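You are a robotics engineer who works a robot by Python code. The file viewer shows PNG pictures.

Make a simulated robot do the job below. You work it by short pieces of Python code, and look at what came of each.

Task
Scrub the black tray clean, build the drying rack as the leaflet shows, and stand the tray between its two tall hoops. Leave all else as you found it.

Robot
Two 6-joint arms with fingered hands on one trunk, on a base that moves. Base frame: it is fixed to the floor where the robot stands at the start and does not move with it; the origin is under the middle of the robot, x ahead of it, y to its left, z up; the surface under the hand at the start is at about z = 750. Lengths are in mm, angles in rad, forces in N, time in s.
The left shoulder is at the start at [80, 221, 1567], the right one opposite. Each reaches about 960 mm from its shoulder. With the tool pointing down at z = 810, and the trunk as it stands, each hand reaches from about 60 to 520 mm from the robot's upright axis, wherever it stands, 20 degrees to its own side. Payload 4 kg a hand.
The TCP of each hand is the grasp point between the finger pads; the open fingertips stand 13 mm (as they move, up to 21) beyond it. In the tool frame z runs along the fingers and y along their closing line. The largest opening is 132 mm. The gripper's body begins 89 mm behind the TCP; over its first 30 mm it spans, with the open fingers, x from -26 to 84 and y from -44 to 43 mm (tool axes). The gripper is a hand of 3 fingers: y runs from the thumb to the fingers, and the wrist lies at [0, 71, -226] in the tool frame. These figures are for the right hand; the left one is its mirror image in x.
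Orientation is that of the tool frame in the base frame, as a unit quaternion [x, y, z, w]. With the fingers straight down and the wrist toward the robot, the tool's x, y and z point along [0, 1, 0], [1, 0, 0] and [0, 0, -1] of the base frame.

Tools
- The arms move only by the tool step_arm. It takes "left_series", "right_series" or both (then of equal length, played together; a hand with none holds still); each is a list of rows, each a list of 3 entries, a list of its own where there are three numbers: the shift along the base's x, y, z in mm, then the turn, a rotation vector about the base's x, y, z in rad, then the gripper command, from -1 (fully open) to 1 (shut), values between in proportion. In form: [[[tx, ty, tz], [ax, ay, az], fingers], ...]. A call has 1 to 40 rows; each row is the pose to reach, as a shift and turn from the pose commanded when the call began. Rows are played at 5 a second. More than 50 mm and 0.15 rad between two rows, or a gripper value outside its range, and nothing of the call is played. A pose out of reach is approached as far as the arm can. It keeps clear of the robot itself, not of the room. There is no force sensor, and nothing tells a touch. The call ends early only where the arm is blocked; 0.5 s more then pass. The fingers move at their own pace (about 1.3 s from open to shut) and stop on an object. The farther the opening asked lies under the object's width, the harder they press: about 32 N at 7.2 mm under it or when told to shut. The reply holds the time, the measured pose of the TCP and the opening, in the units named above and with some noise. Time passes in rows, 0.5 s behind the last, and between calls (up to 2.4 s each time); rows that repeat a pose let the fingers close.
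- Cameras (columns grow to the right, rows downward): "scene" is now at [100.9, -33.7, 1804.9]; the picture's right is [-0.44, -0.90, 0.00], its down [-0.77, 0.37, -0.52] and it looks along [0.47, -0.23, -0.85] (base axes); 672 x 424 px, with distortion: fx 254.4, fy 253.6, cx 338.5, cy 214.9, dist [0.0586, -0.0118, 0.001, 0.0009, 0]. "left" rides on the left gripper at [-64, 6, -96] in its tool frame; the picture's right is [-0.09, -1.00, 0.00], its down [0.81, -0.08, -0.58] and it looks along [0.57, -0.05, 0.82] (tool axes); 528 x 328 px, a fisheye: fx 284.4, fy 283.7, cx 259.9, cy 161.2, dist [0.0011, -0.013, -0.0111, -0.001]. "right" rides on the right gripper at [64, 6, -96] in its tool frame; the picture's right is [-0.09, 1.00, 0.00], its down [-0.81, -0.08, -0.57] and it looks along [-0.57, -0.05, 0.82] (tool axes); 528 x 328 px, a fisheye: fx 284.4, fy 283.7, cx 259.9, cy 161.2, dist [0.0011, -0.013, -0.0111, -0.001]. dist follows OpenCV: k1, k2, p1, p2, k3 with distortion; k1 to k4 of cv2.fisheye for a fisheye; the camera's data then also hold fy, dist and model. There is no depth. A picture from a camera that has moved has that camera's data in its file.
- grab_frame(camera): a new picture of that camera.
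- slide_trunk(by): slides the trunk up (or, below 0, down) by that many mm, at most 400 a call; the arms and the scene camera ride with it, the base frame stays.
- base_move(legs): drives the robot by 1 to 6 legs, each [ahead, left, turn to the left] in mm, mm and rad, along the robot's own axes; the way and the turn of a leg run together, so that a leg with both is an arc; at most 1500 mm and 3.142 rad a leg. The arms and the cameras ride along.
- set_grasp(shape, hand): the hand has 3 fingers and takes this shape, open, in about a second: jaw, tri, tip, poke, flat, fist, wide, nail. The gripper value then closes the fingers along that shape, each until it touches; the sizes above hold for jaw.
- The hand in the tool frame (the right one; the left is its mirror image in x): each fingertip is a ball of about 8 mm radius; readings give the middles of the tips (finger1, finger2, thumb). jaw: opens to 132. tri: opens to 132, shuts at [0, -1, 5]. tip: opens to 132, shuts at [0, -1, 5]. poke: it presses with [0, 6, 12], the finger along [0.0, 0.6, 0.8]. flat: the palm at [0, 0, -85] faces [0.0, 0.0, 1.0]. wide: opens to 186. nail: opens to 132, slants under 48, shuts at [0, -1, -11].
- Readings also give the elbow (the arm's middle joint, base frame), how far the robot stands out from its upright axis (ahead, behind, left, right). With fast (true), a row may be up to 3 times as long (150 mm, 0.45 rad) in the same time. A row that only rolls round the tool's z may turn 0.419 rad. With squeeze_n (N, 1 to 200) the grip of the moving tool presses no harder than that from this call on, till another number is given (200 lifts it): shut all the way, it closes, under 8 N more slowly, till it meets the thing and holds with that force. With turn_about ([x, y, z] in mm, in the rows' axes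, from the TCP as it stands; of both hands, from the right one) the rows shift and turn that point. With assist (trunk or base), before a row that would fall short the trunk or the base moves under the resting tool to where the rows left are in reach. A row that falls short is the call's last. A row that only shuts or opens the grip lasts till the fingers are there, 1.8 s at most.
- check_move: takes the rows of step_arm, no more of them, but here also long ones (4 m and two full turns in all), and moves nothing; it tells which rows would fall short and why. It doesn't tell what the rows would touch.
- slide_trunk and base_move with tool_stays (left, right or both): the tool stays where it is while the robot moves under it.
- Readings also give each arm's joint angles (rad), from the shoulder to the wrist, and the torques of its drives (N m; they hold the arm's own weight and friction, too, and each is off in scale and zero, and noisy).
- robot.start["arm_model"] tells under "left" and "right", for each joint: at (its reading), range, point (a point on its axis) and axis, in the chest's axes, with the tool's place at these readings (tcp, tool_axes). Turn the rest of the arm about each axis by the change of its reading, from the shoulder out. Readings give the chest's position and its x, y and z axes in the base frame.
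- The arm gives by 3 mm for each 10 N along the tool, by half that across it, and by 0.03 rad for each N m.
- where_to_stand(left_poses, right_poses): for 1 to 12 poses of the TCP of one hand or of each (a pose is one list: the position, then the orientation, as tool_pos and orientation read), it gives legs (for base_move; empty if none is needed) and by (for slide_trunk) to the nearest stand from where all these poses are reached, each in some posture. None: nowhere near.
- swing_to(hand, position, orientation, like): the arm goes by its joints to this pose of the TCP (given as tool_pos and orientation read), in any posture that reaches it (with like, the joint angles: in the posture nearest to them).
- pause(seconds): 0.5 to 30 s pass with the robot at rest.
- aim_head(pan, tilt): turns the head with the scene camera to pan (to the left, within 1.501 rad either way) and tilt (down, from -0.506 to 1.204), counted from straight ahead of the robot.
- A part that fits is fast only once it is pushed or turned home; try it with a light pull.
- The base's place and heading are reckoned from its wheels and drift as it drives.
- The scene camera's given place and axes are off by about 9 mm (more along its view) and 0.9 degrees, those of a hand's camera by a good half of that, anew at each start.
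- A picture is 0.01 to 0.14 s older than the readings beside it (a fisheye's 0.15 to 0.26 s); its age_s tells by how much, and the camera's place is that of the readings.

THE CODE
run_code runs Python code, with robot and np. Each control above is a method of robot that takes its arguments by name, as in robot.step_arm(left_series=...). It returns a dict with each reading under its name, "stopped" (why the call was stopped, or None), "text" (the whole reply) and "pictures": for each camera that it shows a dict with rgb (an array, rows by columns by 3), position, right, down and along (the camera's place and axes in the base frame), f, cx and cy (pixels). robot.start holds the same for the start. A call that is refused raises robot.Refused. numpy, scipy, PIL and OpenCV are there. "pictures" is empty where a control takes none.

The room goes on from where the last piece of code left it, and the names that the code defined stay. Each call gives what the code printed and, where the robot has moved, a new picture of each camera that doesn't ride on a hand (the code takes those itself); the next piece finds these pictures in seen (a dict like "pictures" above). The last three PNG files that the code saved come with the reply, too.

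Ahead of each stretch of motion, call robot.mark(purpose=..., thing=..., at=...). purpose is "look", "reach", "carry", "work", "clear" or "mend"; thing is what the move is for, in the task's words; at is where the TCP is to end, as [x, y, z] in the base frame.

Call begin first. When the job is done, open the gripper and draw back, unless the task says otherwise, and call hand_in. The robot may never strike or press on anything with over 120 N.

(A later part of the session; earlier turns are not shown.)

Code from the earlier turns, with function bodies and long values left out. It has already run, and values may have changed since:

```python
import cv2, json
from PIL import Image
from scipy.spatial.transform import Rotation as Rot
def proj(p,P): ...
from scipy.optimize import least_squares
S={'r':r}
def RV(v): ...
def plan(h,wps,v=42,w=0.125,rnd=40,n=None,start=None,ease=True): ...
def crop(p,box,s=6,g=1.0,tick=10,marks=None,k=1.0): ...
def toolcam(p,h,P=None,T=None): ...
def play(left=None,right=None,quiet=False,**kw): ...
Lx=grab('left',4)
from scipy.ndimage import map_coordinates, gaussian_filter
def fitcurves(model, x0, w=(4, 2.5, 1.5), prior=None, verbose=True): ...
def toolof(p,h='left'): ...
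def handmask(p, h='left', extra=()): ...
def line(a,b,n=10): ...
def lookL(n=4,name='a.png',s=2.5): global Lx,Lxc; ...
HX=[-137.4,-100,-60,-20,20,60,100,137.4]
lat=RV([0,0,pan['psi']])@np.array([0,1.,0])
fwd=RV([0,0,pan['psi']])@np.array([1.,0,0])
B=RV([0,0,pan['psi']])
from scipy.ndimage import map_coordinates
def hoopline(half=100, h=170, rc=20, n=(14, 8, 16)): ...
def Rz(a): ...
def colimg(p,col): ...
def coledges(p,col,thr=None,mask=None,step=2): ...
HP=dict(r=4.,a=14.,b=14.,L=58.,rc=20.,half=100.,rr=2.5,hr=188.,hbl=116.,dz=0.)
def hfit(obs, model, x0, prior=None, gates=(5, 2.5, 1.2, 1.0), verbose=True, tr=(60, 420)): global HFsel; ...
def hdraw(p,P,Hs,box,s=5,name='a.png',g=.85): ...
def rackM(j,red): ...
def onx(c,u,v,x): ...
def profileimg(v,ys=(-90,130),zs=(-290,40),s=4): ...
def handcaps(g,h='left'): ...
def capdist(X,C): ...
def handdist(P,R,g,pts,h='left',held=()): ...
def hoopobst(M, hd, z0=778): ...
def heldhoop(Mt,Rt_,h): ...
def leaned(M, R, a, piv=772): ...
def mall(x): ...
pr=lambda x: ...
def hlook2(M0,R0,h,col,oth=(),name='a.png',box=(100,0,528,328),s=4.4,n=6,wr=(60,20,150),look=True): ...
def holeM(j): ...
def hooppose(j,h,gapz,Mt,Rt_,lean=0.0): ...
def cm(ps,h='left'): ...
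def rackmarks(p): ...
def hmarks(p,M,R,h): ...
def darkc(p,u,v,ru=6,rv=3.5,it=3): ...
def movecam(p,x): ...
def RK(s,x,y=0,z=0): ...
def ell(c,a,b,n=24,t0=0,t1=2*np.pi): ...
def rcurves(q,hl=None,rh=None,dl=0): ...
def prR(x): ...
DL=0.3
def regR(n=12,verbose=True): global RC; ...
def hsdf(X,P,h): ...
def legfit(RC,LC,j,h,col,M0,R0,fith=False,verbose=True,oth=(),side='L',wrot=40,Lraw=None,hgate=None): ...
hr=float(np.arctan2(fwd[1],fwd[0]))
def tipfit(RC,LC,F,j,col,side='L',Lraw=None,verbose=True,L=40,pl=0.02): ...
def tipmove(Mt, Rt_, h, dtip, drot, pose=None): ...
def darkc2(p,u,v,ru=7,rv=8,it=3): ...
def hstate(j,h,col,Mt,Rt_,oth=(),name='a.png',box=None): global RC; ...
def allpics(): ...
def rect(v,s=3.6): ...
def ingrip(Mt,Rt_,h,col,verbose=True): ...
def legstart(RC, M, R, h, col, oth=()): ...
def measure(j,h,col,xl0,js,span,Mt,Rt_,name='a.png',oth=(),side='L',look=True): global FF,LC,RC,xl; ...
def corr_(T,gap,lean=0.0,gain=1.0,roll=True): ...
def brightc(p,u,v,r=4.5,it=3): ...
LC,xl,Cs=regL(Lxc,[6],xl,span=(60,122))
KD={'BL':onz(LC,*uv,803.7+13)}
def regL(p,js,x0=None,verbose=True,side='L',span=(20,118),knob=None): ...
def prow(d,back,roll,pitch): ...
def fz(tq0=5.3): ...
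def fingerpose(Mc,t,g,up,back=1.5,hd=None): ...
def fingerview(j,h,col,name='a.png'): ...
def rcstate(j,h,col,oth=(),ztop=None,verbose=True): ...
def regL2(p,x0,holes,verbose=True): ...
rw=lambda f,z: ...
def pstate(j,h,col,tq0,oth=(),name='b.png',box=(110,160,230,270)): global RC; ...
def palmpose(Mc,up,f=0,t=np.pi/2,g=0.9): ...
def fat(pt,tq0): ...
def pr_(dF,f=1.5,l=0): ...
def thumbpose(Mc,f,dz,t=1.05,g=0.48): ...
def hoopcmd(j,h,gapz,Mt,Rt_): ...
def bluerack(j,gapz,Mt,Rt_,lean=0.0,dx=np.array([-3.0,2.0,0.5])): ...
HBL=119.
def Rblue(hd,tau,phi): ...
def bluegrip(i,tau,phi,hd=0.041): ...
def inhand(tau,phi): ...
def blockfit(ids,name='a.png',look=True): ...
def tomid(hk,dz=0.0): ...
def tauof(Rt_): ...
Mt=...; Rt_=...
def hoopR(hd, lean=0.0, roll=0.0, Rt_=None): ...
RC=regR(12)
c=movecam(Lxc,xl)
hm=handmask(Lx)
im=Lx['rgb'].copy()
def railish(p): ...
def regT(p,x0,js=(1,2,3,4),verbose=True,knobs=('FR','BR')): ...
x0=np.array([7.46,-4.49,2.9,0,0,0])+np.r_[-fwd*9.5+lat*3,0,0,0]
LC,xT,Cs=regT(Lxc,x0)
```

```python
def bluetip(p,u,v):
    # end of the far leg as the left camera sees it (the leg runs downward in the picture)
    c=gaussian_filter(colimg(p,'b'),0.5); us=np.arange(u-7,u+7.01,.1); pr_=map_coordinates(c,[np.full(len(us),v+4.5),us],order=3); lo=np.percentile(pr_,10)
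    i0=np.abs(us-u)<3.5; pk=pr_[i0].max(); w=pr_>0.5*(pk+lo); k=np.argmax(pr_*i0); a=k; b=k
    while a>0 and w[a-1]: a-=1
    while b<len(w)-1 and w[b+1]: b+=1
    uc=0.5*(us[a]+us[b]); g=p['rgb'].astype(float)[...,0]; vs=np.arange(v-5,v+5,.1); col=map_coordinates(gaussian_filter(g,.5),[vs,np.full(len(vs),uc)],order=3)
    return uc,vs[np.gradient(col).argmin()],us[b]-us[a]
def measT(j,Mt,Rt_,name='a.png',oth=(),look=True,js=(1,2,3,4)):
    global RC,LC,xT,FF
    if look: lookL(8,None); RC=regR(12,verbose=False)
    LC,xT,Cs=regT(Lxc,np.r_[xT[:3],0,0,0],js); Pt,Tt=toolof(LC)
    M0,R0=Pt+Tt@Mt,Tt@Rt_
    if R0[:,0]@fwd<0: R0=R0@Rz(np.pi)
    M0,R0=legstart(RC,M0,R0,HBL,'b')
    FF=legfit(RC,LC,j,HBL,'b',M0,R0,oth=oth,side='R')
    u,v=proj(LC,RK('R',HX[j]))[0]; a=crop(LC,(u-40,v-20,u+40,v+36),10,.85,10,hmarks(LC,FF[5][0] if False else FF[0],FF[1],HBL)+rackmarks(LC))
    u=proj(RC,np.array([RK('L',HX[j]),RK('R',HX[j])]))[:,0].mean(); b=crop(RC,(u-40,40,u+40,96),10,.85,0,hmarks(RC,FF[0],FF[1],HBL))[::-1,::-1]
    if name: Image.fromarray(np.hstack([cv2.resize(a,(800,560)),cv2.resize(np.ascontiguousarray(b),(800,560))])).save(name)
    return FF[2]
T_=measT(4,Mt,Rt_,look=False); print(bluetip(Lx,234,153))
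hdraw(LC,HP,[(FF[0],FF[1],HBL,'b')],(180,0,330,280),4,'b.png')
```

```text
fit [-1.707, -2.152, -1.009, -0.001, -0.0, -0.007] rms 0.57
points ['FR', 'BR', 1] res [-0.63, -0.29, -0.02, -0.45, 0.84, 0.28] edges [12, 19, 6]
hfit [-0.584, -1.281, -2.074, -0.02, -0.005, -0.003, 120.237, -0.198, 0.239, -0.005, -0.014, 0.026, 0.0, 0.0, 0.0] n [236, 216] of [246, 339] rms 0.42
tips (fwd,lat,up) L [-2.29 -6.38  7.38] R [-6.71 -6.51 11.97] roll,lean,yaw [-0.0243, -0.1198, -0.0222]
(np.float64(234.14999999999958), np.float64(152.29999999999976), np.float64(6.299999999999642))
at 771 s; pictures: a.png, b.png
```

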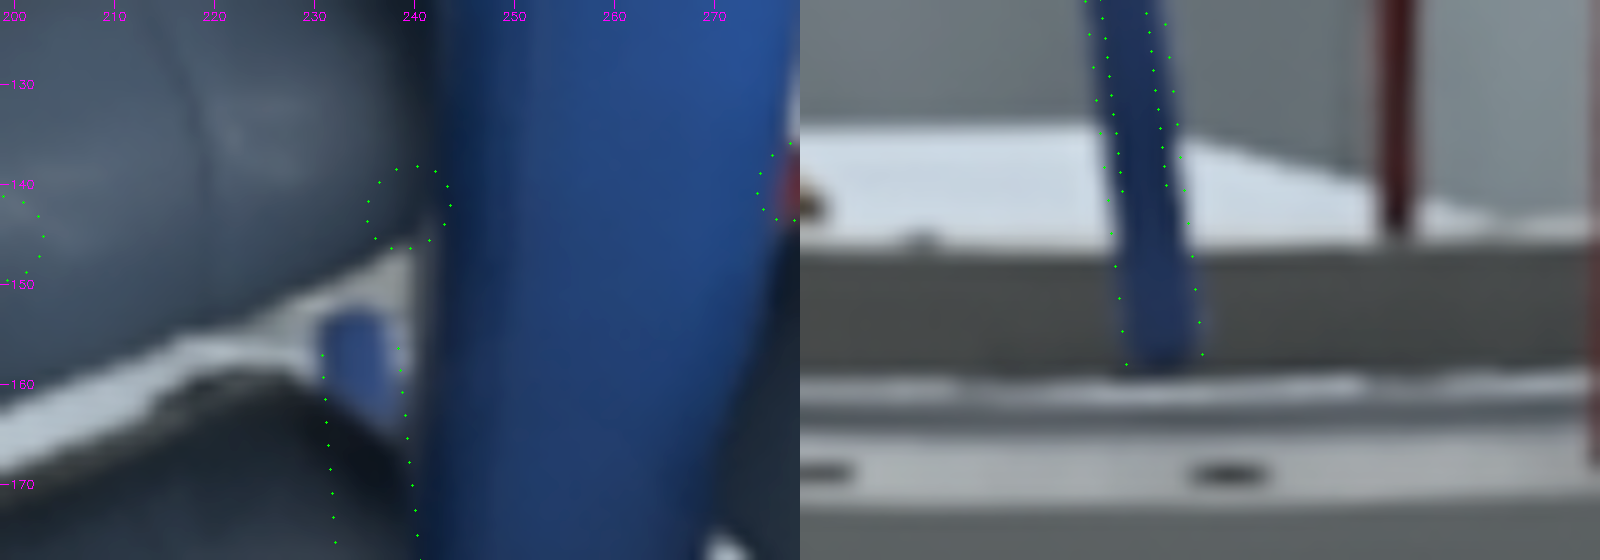

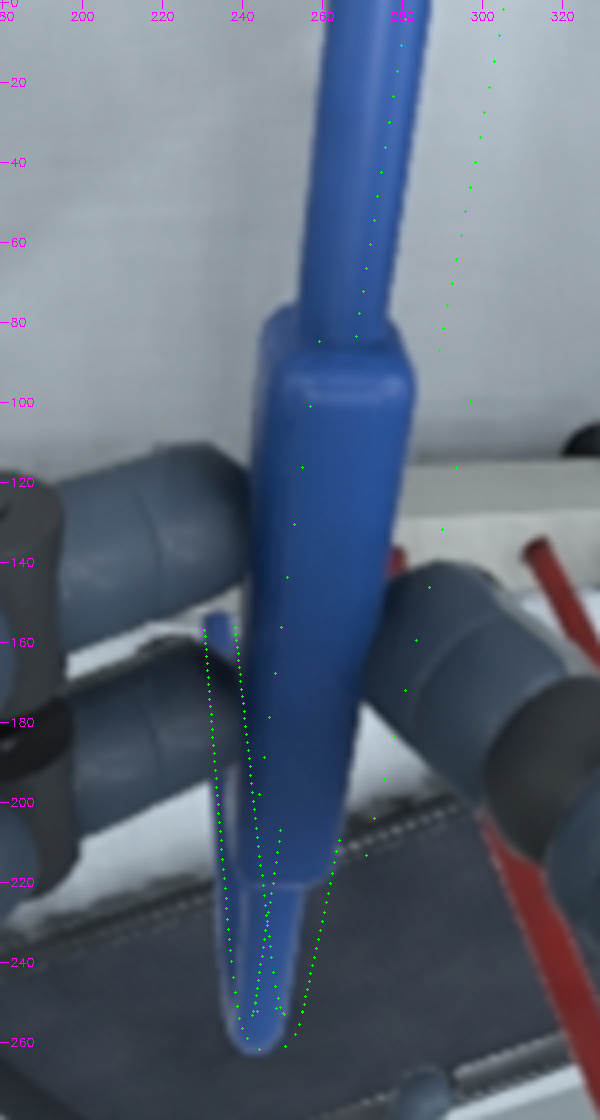

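```python
P,R=tipmove(Mt,Rt_,HBL,[5.4,5.5,-3.0],[0.018,0.015,0.012])
robot.mark(purpose='carry',thing='first blue hoop',at=[float(x) for x in P])
play(left=plan('left',[(P,R)],v=6,w=0.03))
T_=measT(4,Mt,Rt_); print(bluetip(Lx,234,153))
Image.fromarray(np.ascontiguousarray(crop(RC,(130,20,330,220),5,.85,0)[::-1,::-1])).save('b.png')
```

```text
left t 771.8 pos [833.4 116.5 934.6] err [-3.76  1.33 -0.27] rot [-0.007, 0.011, -0.004] gap 9.1 q [-0.17 -0.43  0.    1.85 -0.27 -0.5  -2.68] tq [ 0.27  1.48  0.56  5.58 -0.06  0.61 -0.08]
cam-cmd [-2.24  1.3   0.45] [[-12.2, 13.2, 5.3], [11.9, 12.8, 5.4], [0.1, -12.8, 4.6]] 9.1
fit [-1.187, -4.411, -0.698, -0.002, -0.002, -0.007] rms 0.35
points ['FR', 'BR'] res [0.02, 0.21, -0.01, -0.18] edges [11, 13]
hfit [-0.523, -1.874, -3.148, -0.027, 0.018, -0.004, 118.995, 1.178, -2.225, 0.017, -0.022, -0.002, 0.0, 0.0, 0.0] n [216, 110] of [248, 337] rms 0.65
tips (fwd,lat,up) L [ 2.92 -3.25  5.48] R [-3.88 -3.35  7.83] roll,lean,yaw [-0.0133, -0.0916, -0.0349]
(np.float64(232.6499999999997), np.float64(152.99999999999972), np.float64(5.899999999999665))
at 772 s; pictures: scene, a.png, b.png
```

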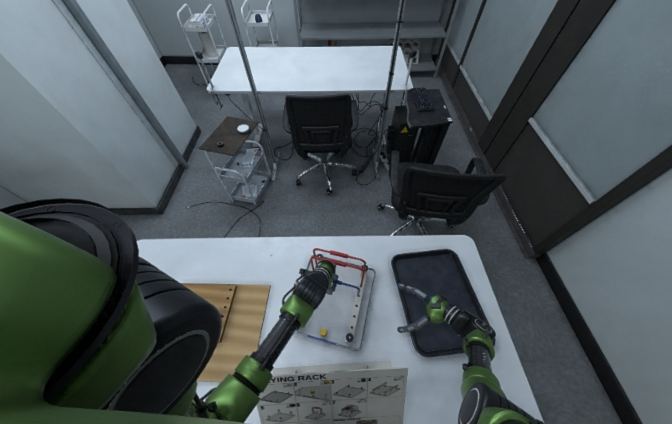

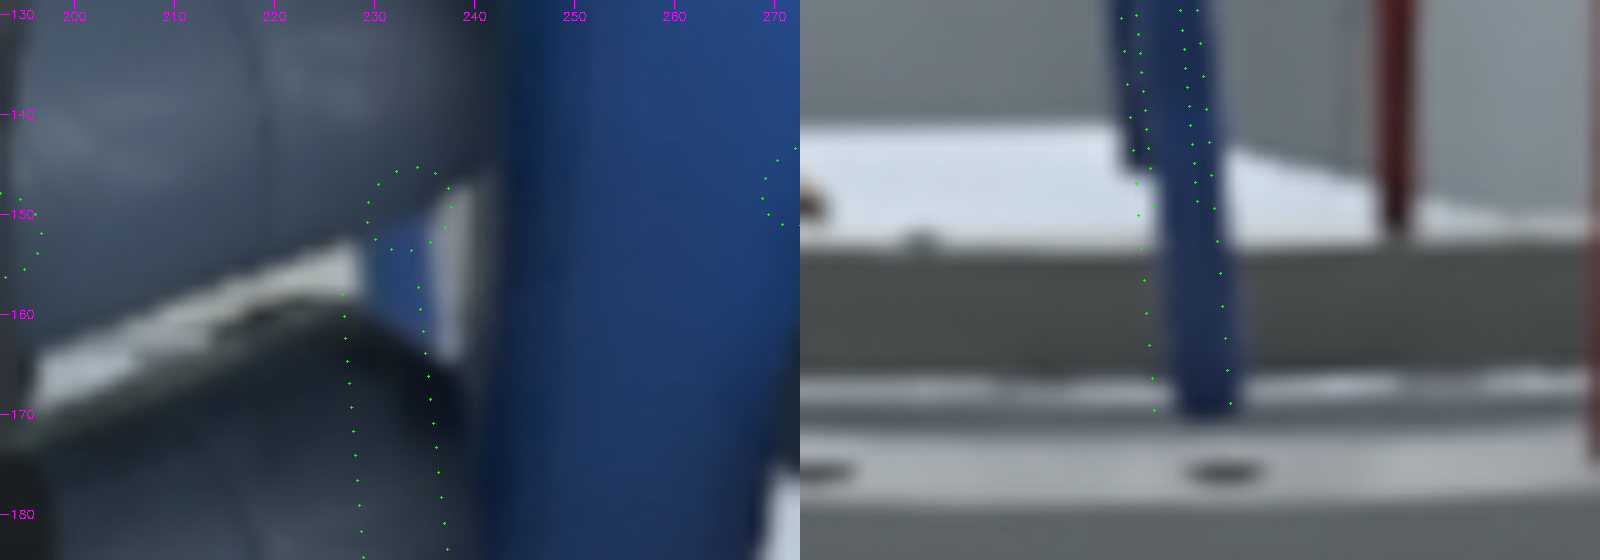

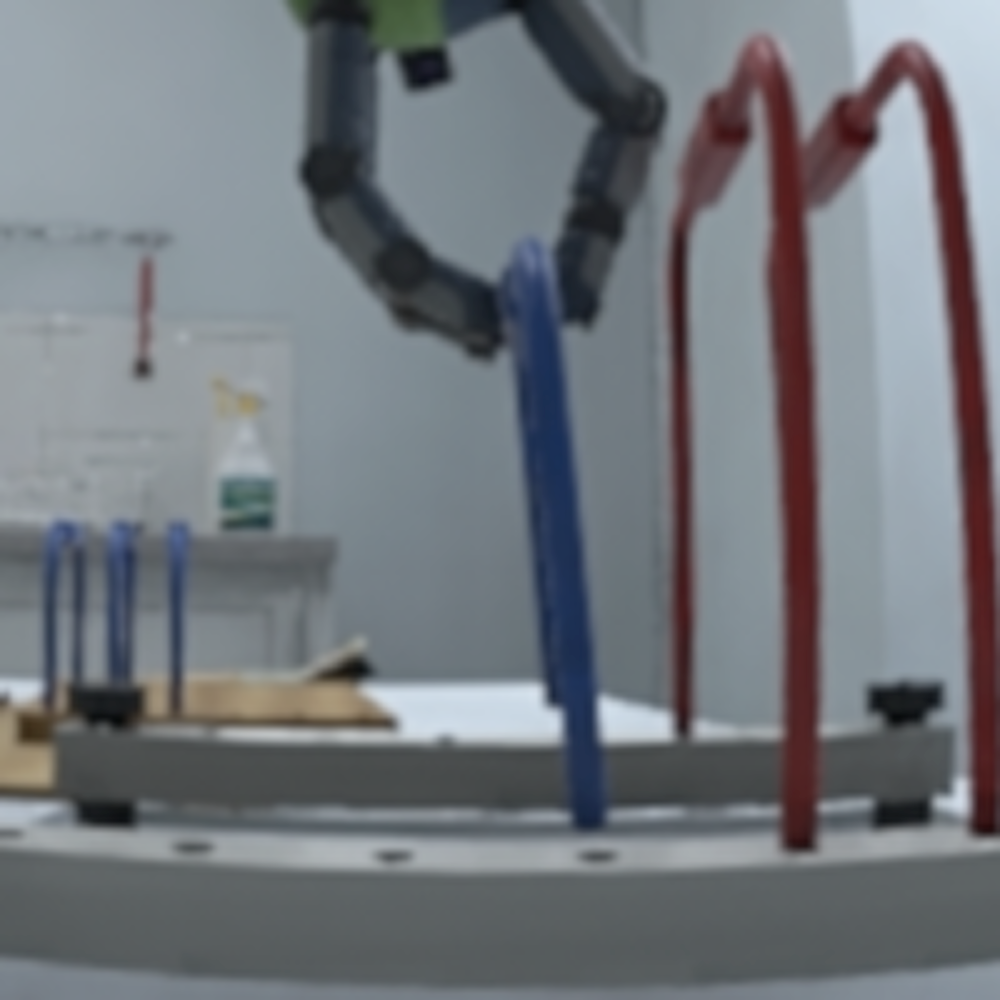

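```python
def legstart2(RC,M,R,h,j):
    # start for the edge fit: grid over where the two tips are and the lean, scored by how well the outline covers the blue pixels
    c=gaussian_filter(colimg(RC,'b'),0.5); C=np.vstack([M+c_@R.T for c_ in hoopline(100,h,HP['rc'],(60,12,20)).values()]); uv=proj(RC,C)
    u0,u1=int(uv[:,0].min()-12),int(uv[:,0].max()+13); v0,v1=int(uv[:,1].min()-8),int(uv[:,1].max()+8)
    sub=cv2.resize(c[v0:v1,u0:u1],None,fx=4,fy=4,interpolation=cv2.INTER_LINEAR); w=np.where(sub>0.105,1.0,-1.0); best=(-1e9,)
    L=np.vstack([line(np.array([0,100*s,-h+1.]),np.array([0,100*s,-26.]),2) for s in (1,-1)]); tipc=M+R@np.array([0,0,-h])
    for df in np.arange(-5,5.1,1):
      for a in np.arange(-0.05,0.051,0.01):
        for y in np.arange(-0.036,0.037,0.006):
            Rn=Rz(y)@RV(lat*a)@R; Mn=tipc+fwd*df+Rn@np.array([0,0,h]); X=Mn+L@Rn.T; m=np.zeros(w.shape,np.uint8)
            for k in (0,2):
                Y=line(X[k],X[k+1],5); q=np.vstack([proj(RC,Y+fwd*3.6),proj(RC,Y-fwd*3.6)[::-1]]); cv2.fillPoly(m,[np.round(((q-[u0,v0])+.5)*4-.5).astype(np.int32)],1)
            v=w[m>0].sum()-1*abs(df)-100*abs(y)
            if v>best[0]: best=(v,Mn,Rn,df,a,y)
    return best[1],best[2]
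def measT(j,Mt,Rt_,name='a.png',oth=(),look=True,js=(1,2,3,4),wrot=60):
    global RC,LC,xT,FF
    if look: lookL(8,None); RC=regR(12,verbose=False)
    LC,xT,Cs=regT(Lxc,np.r_[xT0,0,0,0],js); Pt,Tt=toolof(LC)
    M0,R0=Pt+Tt@Mt,Tt@Rt_
    if R0[:,0]@fwd<0: R0=R0@Rz(np.pi)
    M0,R0=legstart2(RC,M0,R0,HBL,j)
    FF=legfit(RC,LC,j,HBL,'b',M0,R0,oth=oth,side='R',wrot=wrot)
    u,v=proj(LC,RK('R',HX[j]))[0]; a=crop(LC,(u-40,v-20,u+40,v+36),10,.85,10,hmarks(LC,FF[5][0] if False else FF[0],FF[1],HBL)+rackmarks(LC))
    u=proj(RC,np.array([RK('L',HX[j]),RK('R',HX[j])]))[:,0].mean(); b=crop(RC,(u-40,40,u+40,96),10,.85,0,hmarks(RC,FF[0],FF[1],HBL)+rackmarks(RC))[::-1,::-1]
    if name: Image.fromarray(np.hstack([cv2.resize(a,(800,560)),cv2.resize(np.ascontiguousarray(b),(800,560))])).save(name)
    return FF[2]
xT0=np.array([-1.5,-3,-0.7])
T_=measT(4,Mt,Rt_,look=False)
```

```text
fit [-1.052, -4.493, -0.619, -0.001, -0.002, -0.008] rms 0.34
points ['FR', 'BR'] res [0.02, 0.21, -0.01, -0.18] edges [11, 13]
hfit [-0.288, -2.661, -1.921, 0.013, 0.005, 0.0, 119.025, -0.274, 0.214, -0.012, -0.01, 0.009, 0.0, 0.0, 0.0] n [233, 206] of [248, 337] rms 0.39
tips (fwd,lat,up) L [-2.21  0.8  10.77] R [-1.96  0.62  5.96] roll,lean,yaw [0.024, -0.0946, -0.0014]
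at 772 s; pictures: a.png
```

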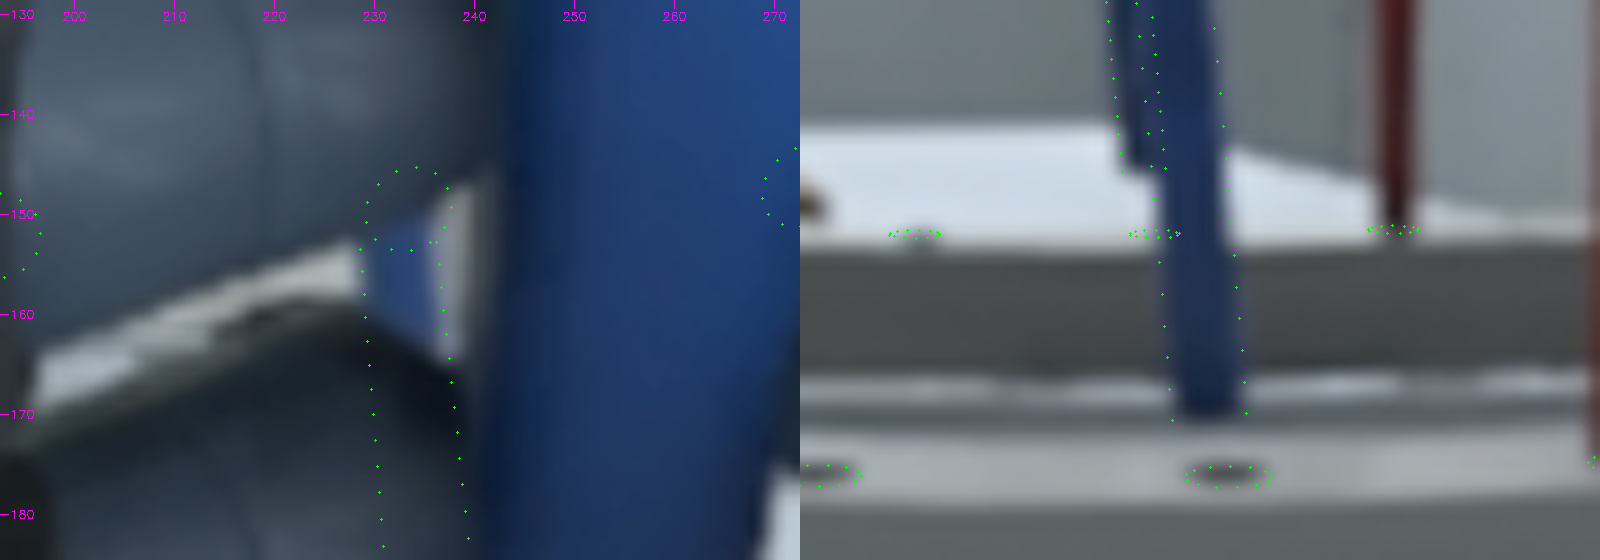

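```python
d,r_=corr_(T_,3.0); print(d,r_)
P,R=tipmove(Mt,Rt_,HBL,d,r_)
play(left=plan('left',[(P,R)],v=5,w=0.03))
T_=measT(4,Mt,Rt_)
Image.fromarray(np.ascontiguousarray(crop(RC,(130,20,330,220),5,.85,0)[::-1,::-1])).save('b.png')
```

```text
[ 2.09 -0.71 -5.36] [-0.02  0.   -0.  ]
left t 772.9 pos [834.8 118.1 928.7] err [-4.83  1.15 -0.83] rot [-0.008, 0.007, -0.001] gap 9.1 q [-0.13 -0.42  0.    1.83 -0.2  -0.47 -2.74] tq [ 0.25  1.7   0.61  5.53 -0.03  0.76 -0.06]
cam-cmd [-2.02  2.42  0.56] [[-11.7, 13.1, 4.2], [11.9, 12.8, 5.4], [0.1, -12.8, 4.6]] 9.1
fit [-1.484, -3.628, -1.016, -0.001, -0.002, -0.007] rms 0.37
points ['BR'] res [-0.01, -0.33] edges [12, 10]
hfit [-1.138, -4.426, -1.676, 0.011, -0.0, 0.004, 119.01, -0.329, -0.944, -0.011, -0.021, -0.038, 0.0, 0.0, 0.0] n [241, 103] of [248, 333] rms 0.6
tips (fwd,lat,up) L [-0.39  0.1   2.87] R [-0.21 -0.14  3.12] roll,lean,yaw [-0.0012, -0.091, -0.0006]
at 773 s; pictures: scene, a.png, b.png
```

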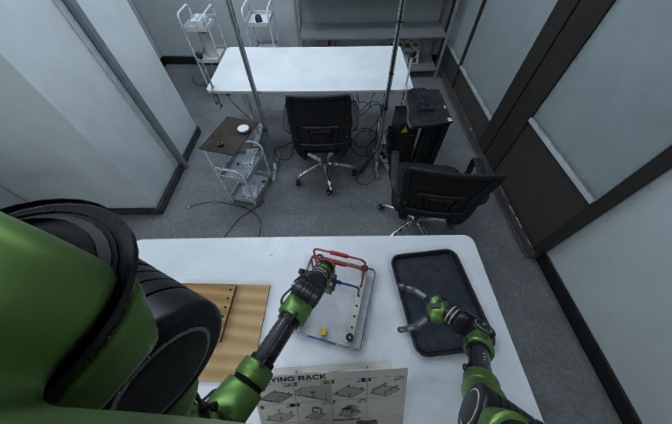

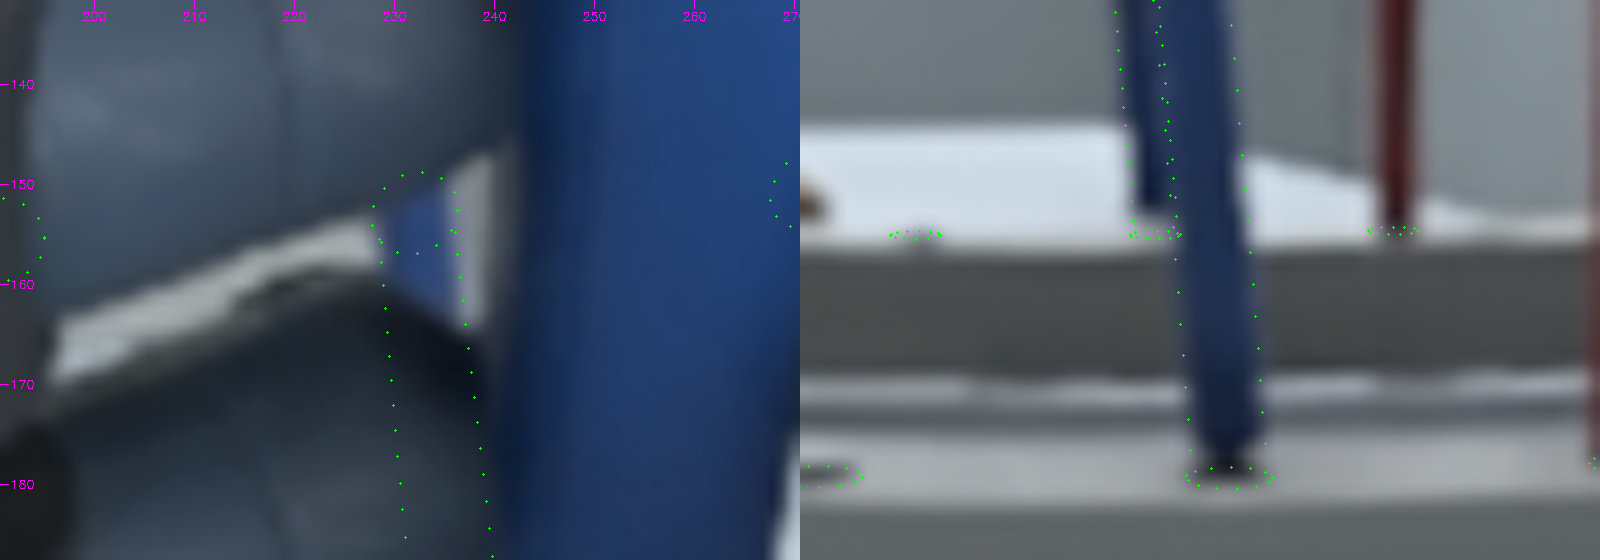

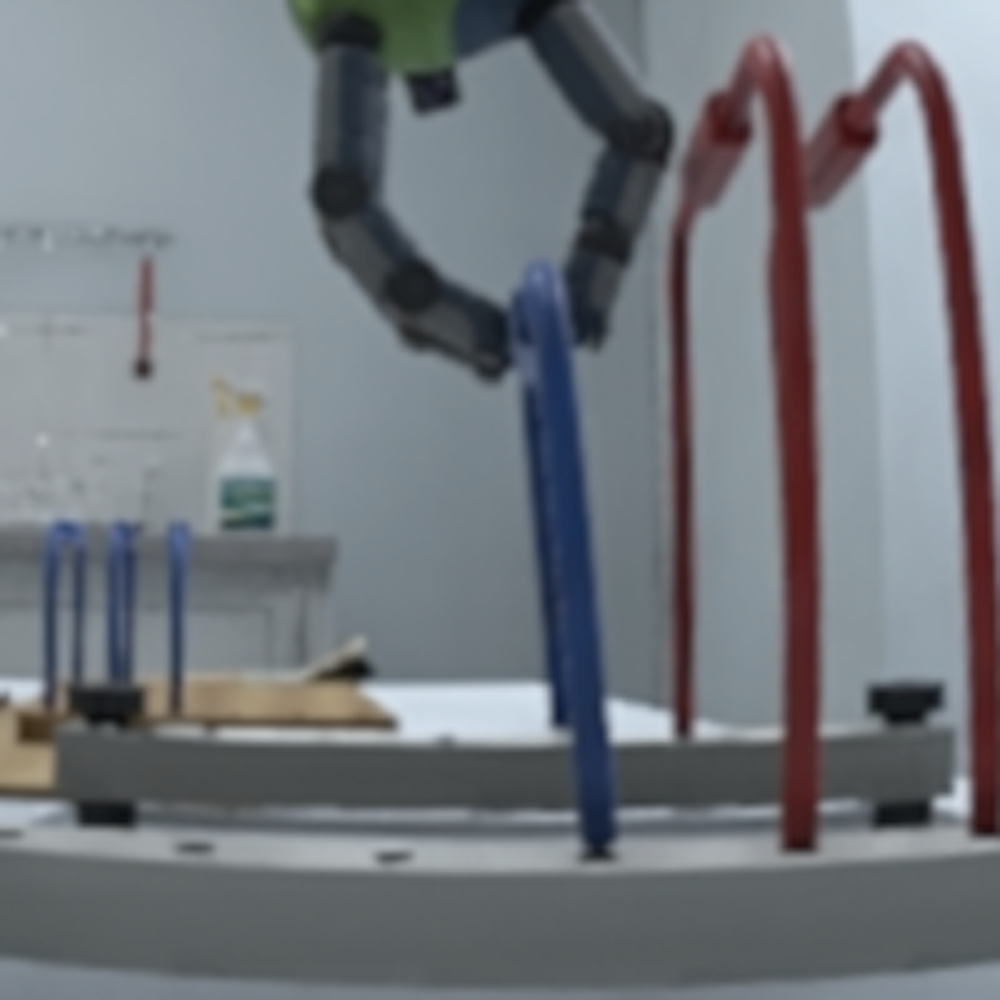

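```python
tq0=np.array(S['r']['left_joint torques']) if 'left_joint torques' in S['r'] else None
print([k for k in S['r'] if 'left' in k])
P,R=tipmove(Mt,Rt_,HBL,[0.5,0,-8.0],[0,0.005,0])
robot.mark(purpose='work',thing='first blue hoop',at=[float(x) for x in P])
play(left=plan('left',[(P,R)],v=3.5,w=0.03))
lookL(6,None); RC=regR(12,verbose=False)
u=proj(RC,np.array([RK('L',HX[4]),RK('R',HX[4])]))[:,0].mean()
a=np.ascontiguousarray(crop(RC,(u-40,35,u+40,185),6,.85,0)[::-1,::-1]); b=crop(Lx,(150,40,450,300),900/260,.85,20)
Image.fromarray(np.hstack([a[:899],b[:899]])).save('a.png')
M_,R_=rcstate(4,HBL,'b',ztop=917.8)
```

```text
['left_tool_pos', 'left_orientation', 'left_finger_gap', 'left_shape', 'left_fingertips', 'left_joint angles', 'left_joint torques', 'left_elbow', "left joints allow a turn about the tool's z of", 'trunk travel left (down, up)']
left t 774.3 pos [836.8 118.7 925.2] err [-3.91  1.96  3.59] rot [-0.012, 0.002, 0.001] gap 10.4 q [-0.13 -0.41  0.    1.81 -0.18 -0.46 -2.75] tq [-0.11 -0.17  0.61  2.73  0.01 -0.13 -0.11]
cam-cmd [-2.71  1.18  2.68] [[-11.4, 11.8, 4.0], [12.3, 11.0, 4.1], [-0.7, -13.8, 3.6]] 10.4
RC: bar z 923.91 depth -1.21 top fwd,lat [-8.37 -0.  ] roll,lean,yaw [-0.0, -0.0776, 0.0018]
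at 774 s; pictures: scene, a.png
```

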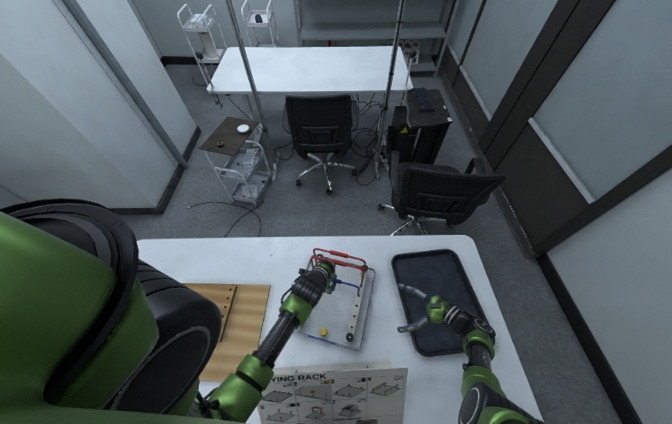

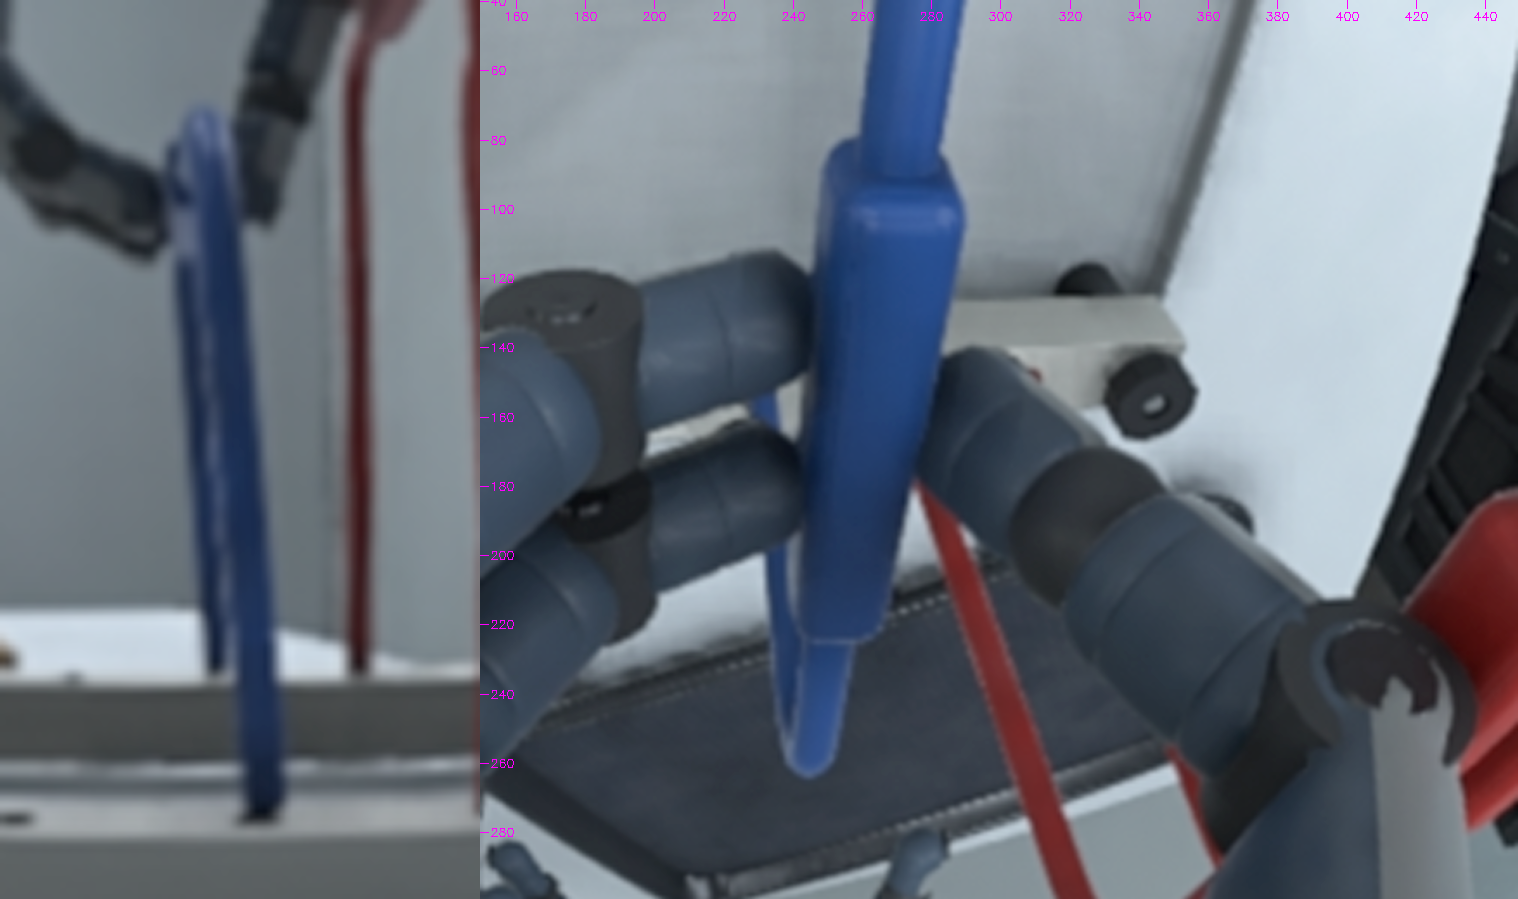

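```python
c=toolcam(Lx,'left',np.zeros(3),np.eye(3)); e=coledges(c,'b',mask=handmask(Lx)); e=e[e[:,0]>200]
def inhandfit(Mt,Rt_,verbose=True,umin=200,umax=330):
    c=toolcam(Lx,'left',np.zeros(3),np.eye(3)); e=coledges(c,'b',mask=handmask(Lx)); e=e[(e[:,0]>umin)&(e[:,0]<umax)]
    x=hfit([(c,e,'b')],lambda x:(HP,[(Mt+x[:3],Rt_@RV(x[3:6]),(HBL,x[6]),'b')]),np.zeros(7),prior=lambda x:np.r_[x[:3]*.1,x[3:6]*3,x[6]*3],gates=(10,6,3,1.5,1.0),verbose=verbose)
    return Mt+x[:3],Rt_@RV(x[3:6])
M1,R1=inhandfit(Mt,Rt_); print(M1,tauof(R1),tauof(Rt_))
LC,xT,Cs=regT(Lxc,np.r_[xT0,0,0,0]); Pt,Tt=toolof(LC)
for s,sg in (('L',-1),('R',1)): print(s,B.T@(Pt+Tt@(M1+R1@np.array([0,100*sg,-HBL]))-RK(s,HX[4])))
a=crop(LC,(50,110,380,200),5.5,.85,10,rackmarks(LC)+[u for C in Cs for u in proj(LC,C)]+list(proj(LC,np.array([KD['FR'],KD['BR']]))))
Image.fromarray(a).save('a.png')
hdraw(LC,HP,[(Pt+Tt@M1,Tt@R1,HBL,'b')],(200,0,320,280),5,'b.png')
u=proj(RC,np.array([RK('L',HX[4]),RK('R',HX[4])]))[:,0].mean()
Image.fromarray(np.ascontiguousarray(crop(RC,(u-45,38,u+45,88),16,.8,0)[::-1,::-1])).save('c.png')
```

```text
hfit [0.397, -2.0, -2.038, -0.019, -0.032, 0.001, 0.114] n [202] of [228] rms 0.38
[ 0.29 -2.02  0.83] (0.146, -0.138) (0.114, -0.119)
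fit [-0.698, -3.384, 0.357, -0.001, -0.002, -0.002] rms 0.38
points ['FR', 'BR'] res [0.01, 0.17, 0.0, -0.37] edges [10, 8]
L [-2.25  3.98  2.46]
R [1.33 3.77 2.26]
at 774 s; pictures: a.png, b.png, c.png
```

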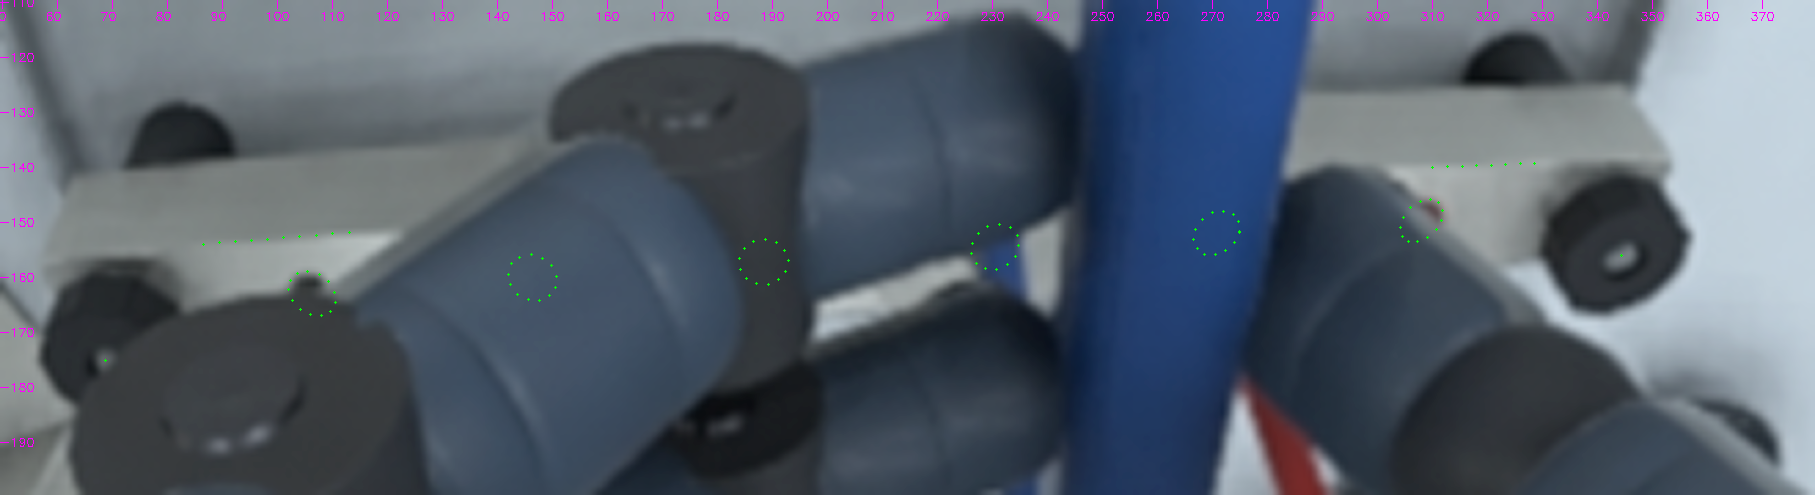

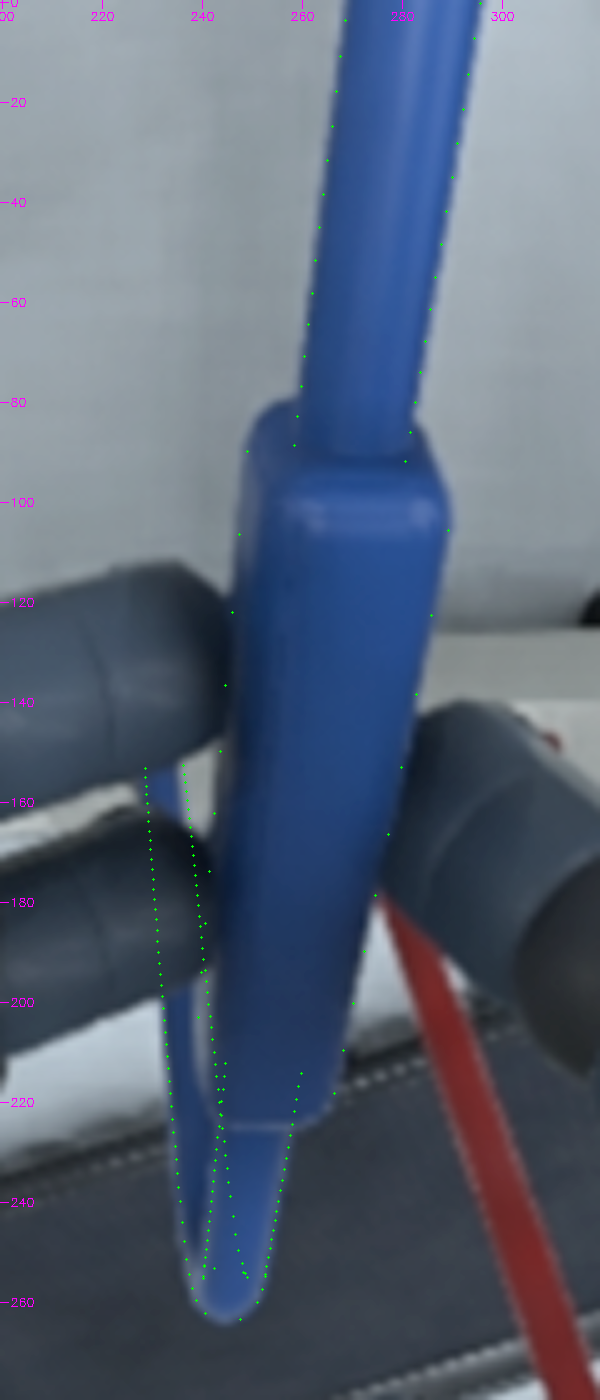

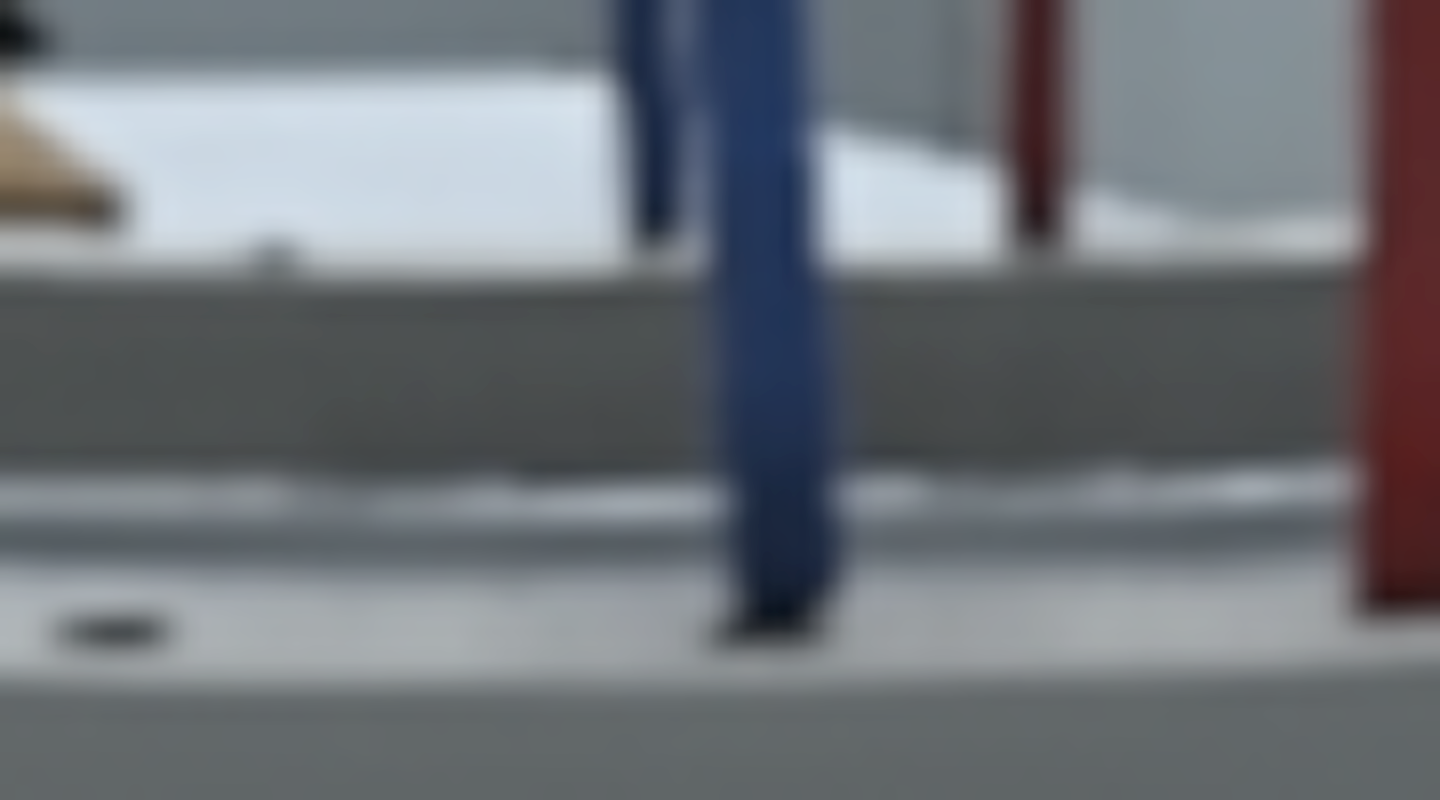

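```python
HBL=121.0
def measT(j,Mt,Rt_,name='a.png',oth=(),look=True,js=(1,2,3,4),**kw):
    global RC,LC,xT,FF,M1,R1
    if look: lookL(8,None); RC=regR(12,verbose=False)
    M1,R1=inhandfit(Mt,Rt_,**kw); LC,xT,Cs=regT(Lxc,np.r_[xT0,0,0,0],js); Pt,Tt=toolof(LC)
    M0,R0=Pt+Tt@M1,Tt@R1
    if R0[:,0]@fwd<0: R0=R0@Rz(np.pi)
    TL={s:B.T@(M0+R0@np.array([0,100*sg,-HBL])-RK(s,HX[j])) for s,sg in (('L',1),('R',-1))}; print('left cam: tips',TL,'in hand',M1,tauof(R1),'ang',np.round(Rot.from_matrix(Rz(hr).T@R0).as_rotvec(),4).tolist())
    Mb,Rb=M0,R0; M0,R0=legstart2(RC,M0,R0,HBL,j)
    e=coledges(RC,'b',thr=0.1,step=1); C=np.vstack([M0+c@R0.T for c in hoopline(100,HBL,HP['rc'],(60,12,20)).values()]); uv=proj(RC,C); e=e[np.linalg.norm(e[:,None]-uv[None],axis=2).min(1)<10]
    m=lambda x:(HP,[(M0+B@x[:3],R0@RV(x[3:6]),(HBL,x[6]),'A')]+[(o[0],o[1],(o[2],x[6]),'A') for o in oth])
    tipsof=lambda M,R:{s:B.T@(M+R@np.array([0,100*sg,-HBL])-RK(s,HX[j]+(DL if s=='L' else 0))) for s,sg in (('L',1),('R',-1))}
    def pr(x):
        t=tipsof(*m(x)[1][0][:2])['R']-TL['R']; return np.r_[(t[1]*0.8-t[2]*0.6)*12,(t[1]*0.6+t[2]*0.8)*0.5,x[3:6]*3,(x[6]+.3)*2]
    x=hfit([(RC,e,'A')],m,np.r_[np.zeros(6),-.3],prior=pr,gates=(4,2,1.2,1.0),tr=(150,560))
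    M,R=m(x)[1][0][:2]; T=tipsof(M,R); FF=(M,R); print('TIPS',T,'roll,lean,yaw',np.round(Rot.from_matrix(Rz(hr).T@R).as_rotvec(),4).tolist())
    u,v=proj(LC,RK('R',HX[j]))[0]; a=crop(LC,(u-40,v-20,u+40,v+36),10,.85,10,hmarks(LC,Mb,Rb,HBL)+rackmarks(LC))
    u=proj(RC,np.array([RK('L',HX[j]),RK('R',HX[j])]))[:,0].mean(); b=crop(RC,(u-40,40,u+40,96),10,.85,0,hmarks(RC,M,R,HBL)+rackmarks(RC))[::-1,::-1]
    if name: Image.fromarray(np.hstack([cv2.resize(a,(800,560)),cv2.resize(np.ascontiguousarray(b),(800,560))])).save(name)
    return T
T_=measT(4,M1,R1,look=False,name='b.png')
P1,Q1=tipmove(Mt,Rt_,HBL,[0,0,6.5],[0,0,0]); P,R=tipmove(Mt,Rt_,HBL,[-0.3,-3.2,8.0],[0,0,-0.003])
robot.mark(purpose='mend',thing='first blue hoop',at=[float(x) for x in P])
play(left=[(P1,Q1,1.0),(P,R,1.0)])
T_=measT(4,M1,R1)
```

```text
hfit [-0.178, 0.025, -0.367, -0.002, -0.0, 0.001, 0.09] n [202] of [228] rms 0.38
fit [-0.698, -3.384, 0.357, -0.001, -0.002, -0.002] rms 0.38
points ['FR', 'BR'] res [0.01, 0.17, 0.0, -0.37] edges [10, 8]
left cam: tips {'L': array([-2.29,  4.5 ,  1.02]), 'R': array([1.44, 4.3 , 0.35])} in hand [ 0.11 -1.99  0.46] (0.147, -0.14) ang [0.0043, -0.0986, 0.0185]
hfit [0.828, -0.614, 0.213, 0.004, 0.011, 0.002, -0.315] n [243] of [247] rms 0.39
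TIPS {'L': array([0.56, 4.33, 1.5 ]), 'R': array([1.37, 4.1 , 0.09])} roll,lean,yaw [0.0071, -0.078, 0.0023]
left t 775.4 pos [835.2 116.1 929.7] err [-4.62  2.4   0.09] rot [-0.009, 0.009, 0.003] gap 8.7 q [-0.14 -0.42  0.    1.83 -0.2  -0.48 -2.73] tq [-0.52  1.04  0.53  5.92 -0.16  0.62 -0.04]
cam-cmd [-2.01  2.46 -1.22] [[-12.5, 13.2, 4.8], [11.9, 12.0, 5.0], [0.2, -12.8, 4.2]] 8.7
hfit [0.645, 0.904, 2.219, 0.002, 0.092, 0.019, 0.174] n [208] of [210] rms 0.29
fit [-1.722, -2.884, 0.882, -0.001, -0.002, -0.006] rms 0.35
points ['FR', 'BR'] res [-0.04, -0.17, 0.02, -0.3] edges [12, 13]
left cam: tips {'L': array([4.95, 2.1 , 4.56]), 'R': array([11.72,  1.97,  4.49])} in hand [ 0.76 -1.09  2.68] (0.053, -0.138) ang [0.0035, -0.1851, 0.0338]
hfit [-0.059, 2.723, -1.308, -0.019, -0.001, 0.001, -0.297] n [366] of [399] rms 0.39
TIPS {'L': array([9.15, 2.57, 1.45]), 'R': array([13.4 ,  2.4 ,  5.06])} roll,lean,yaw [-0.0163, -0.1762, 0.0213]
at 775 s; pictures: scene, b.png, a.png
```

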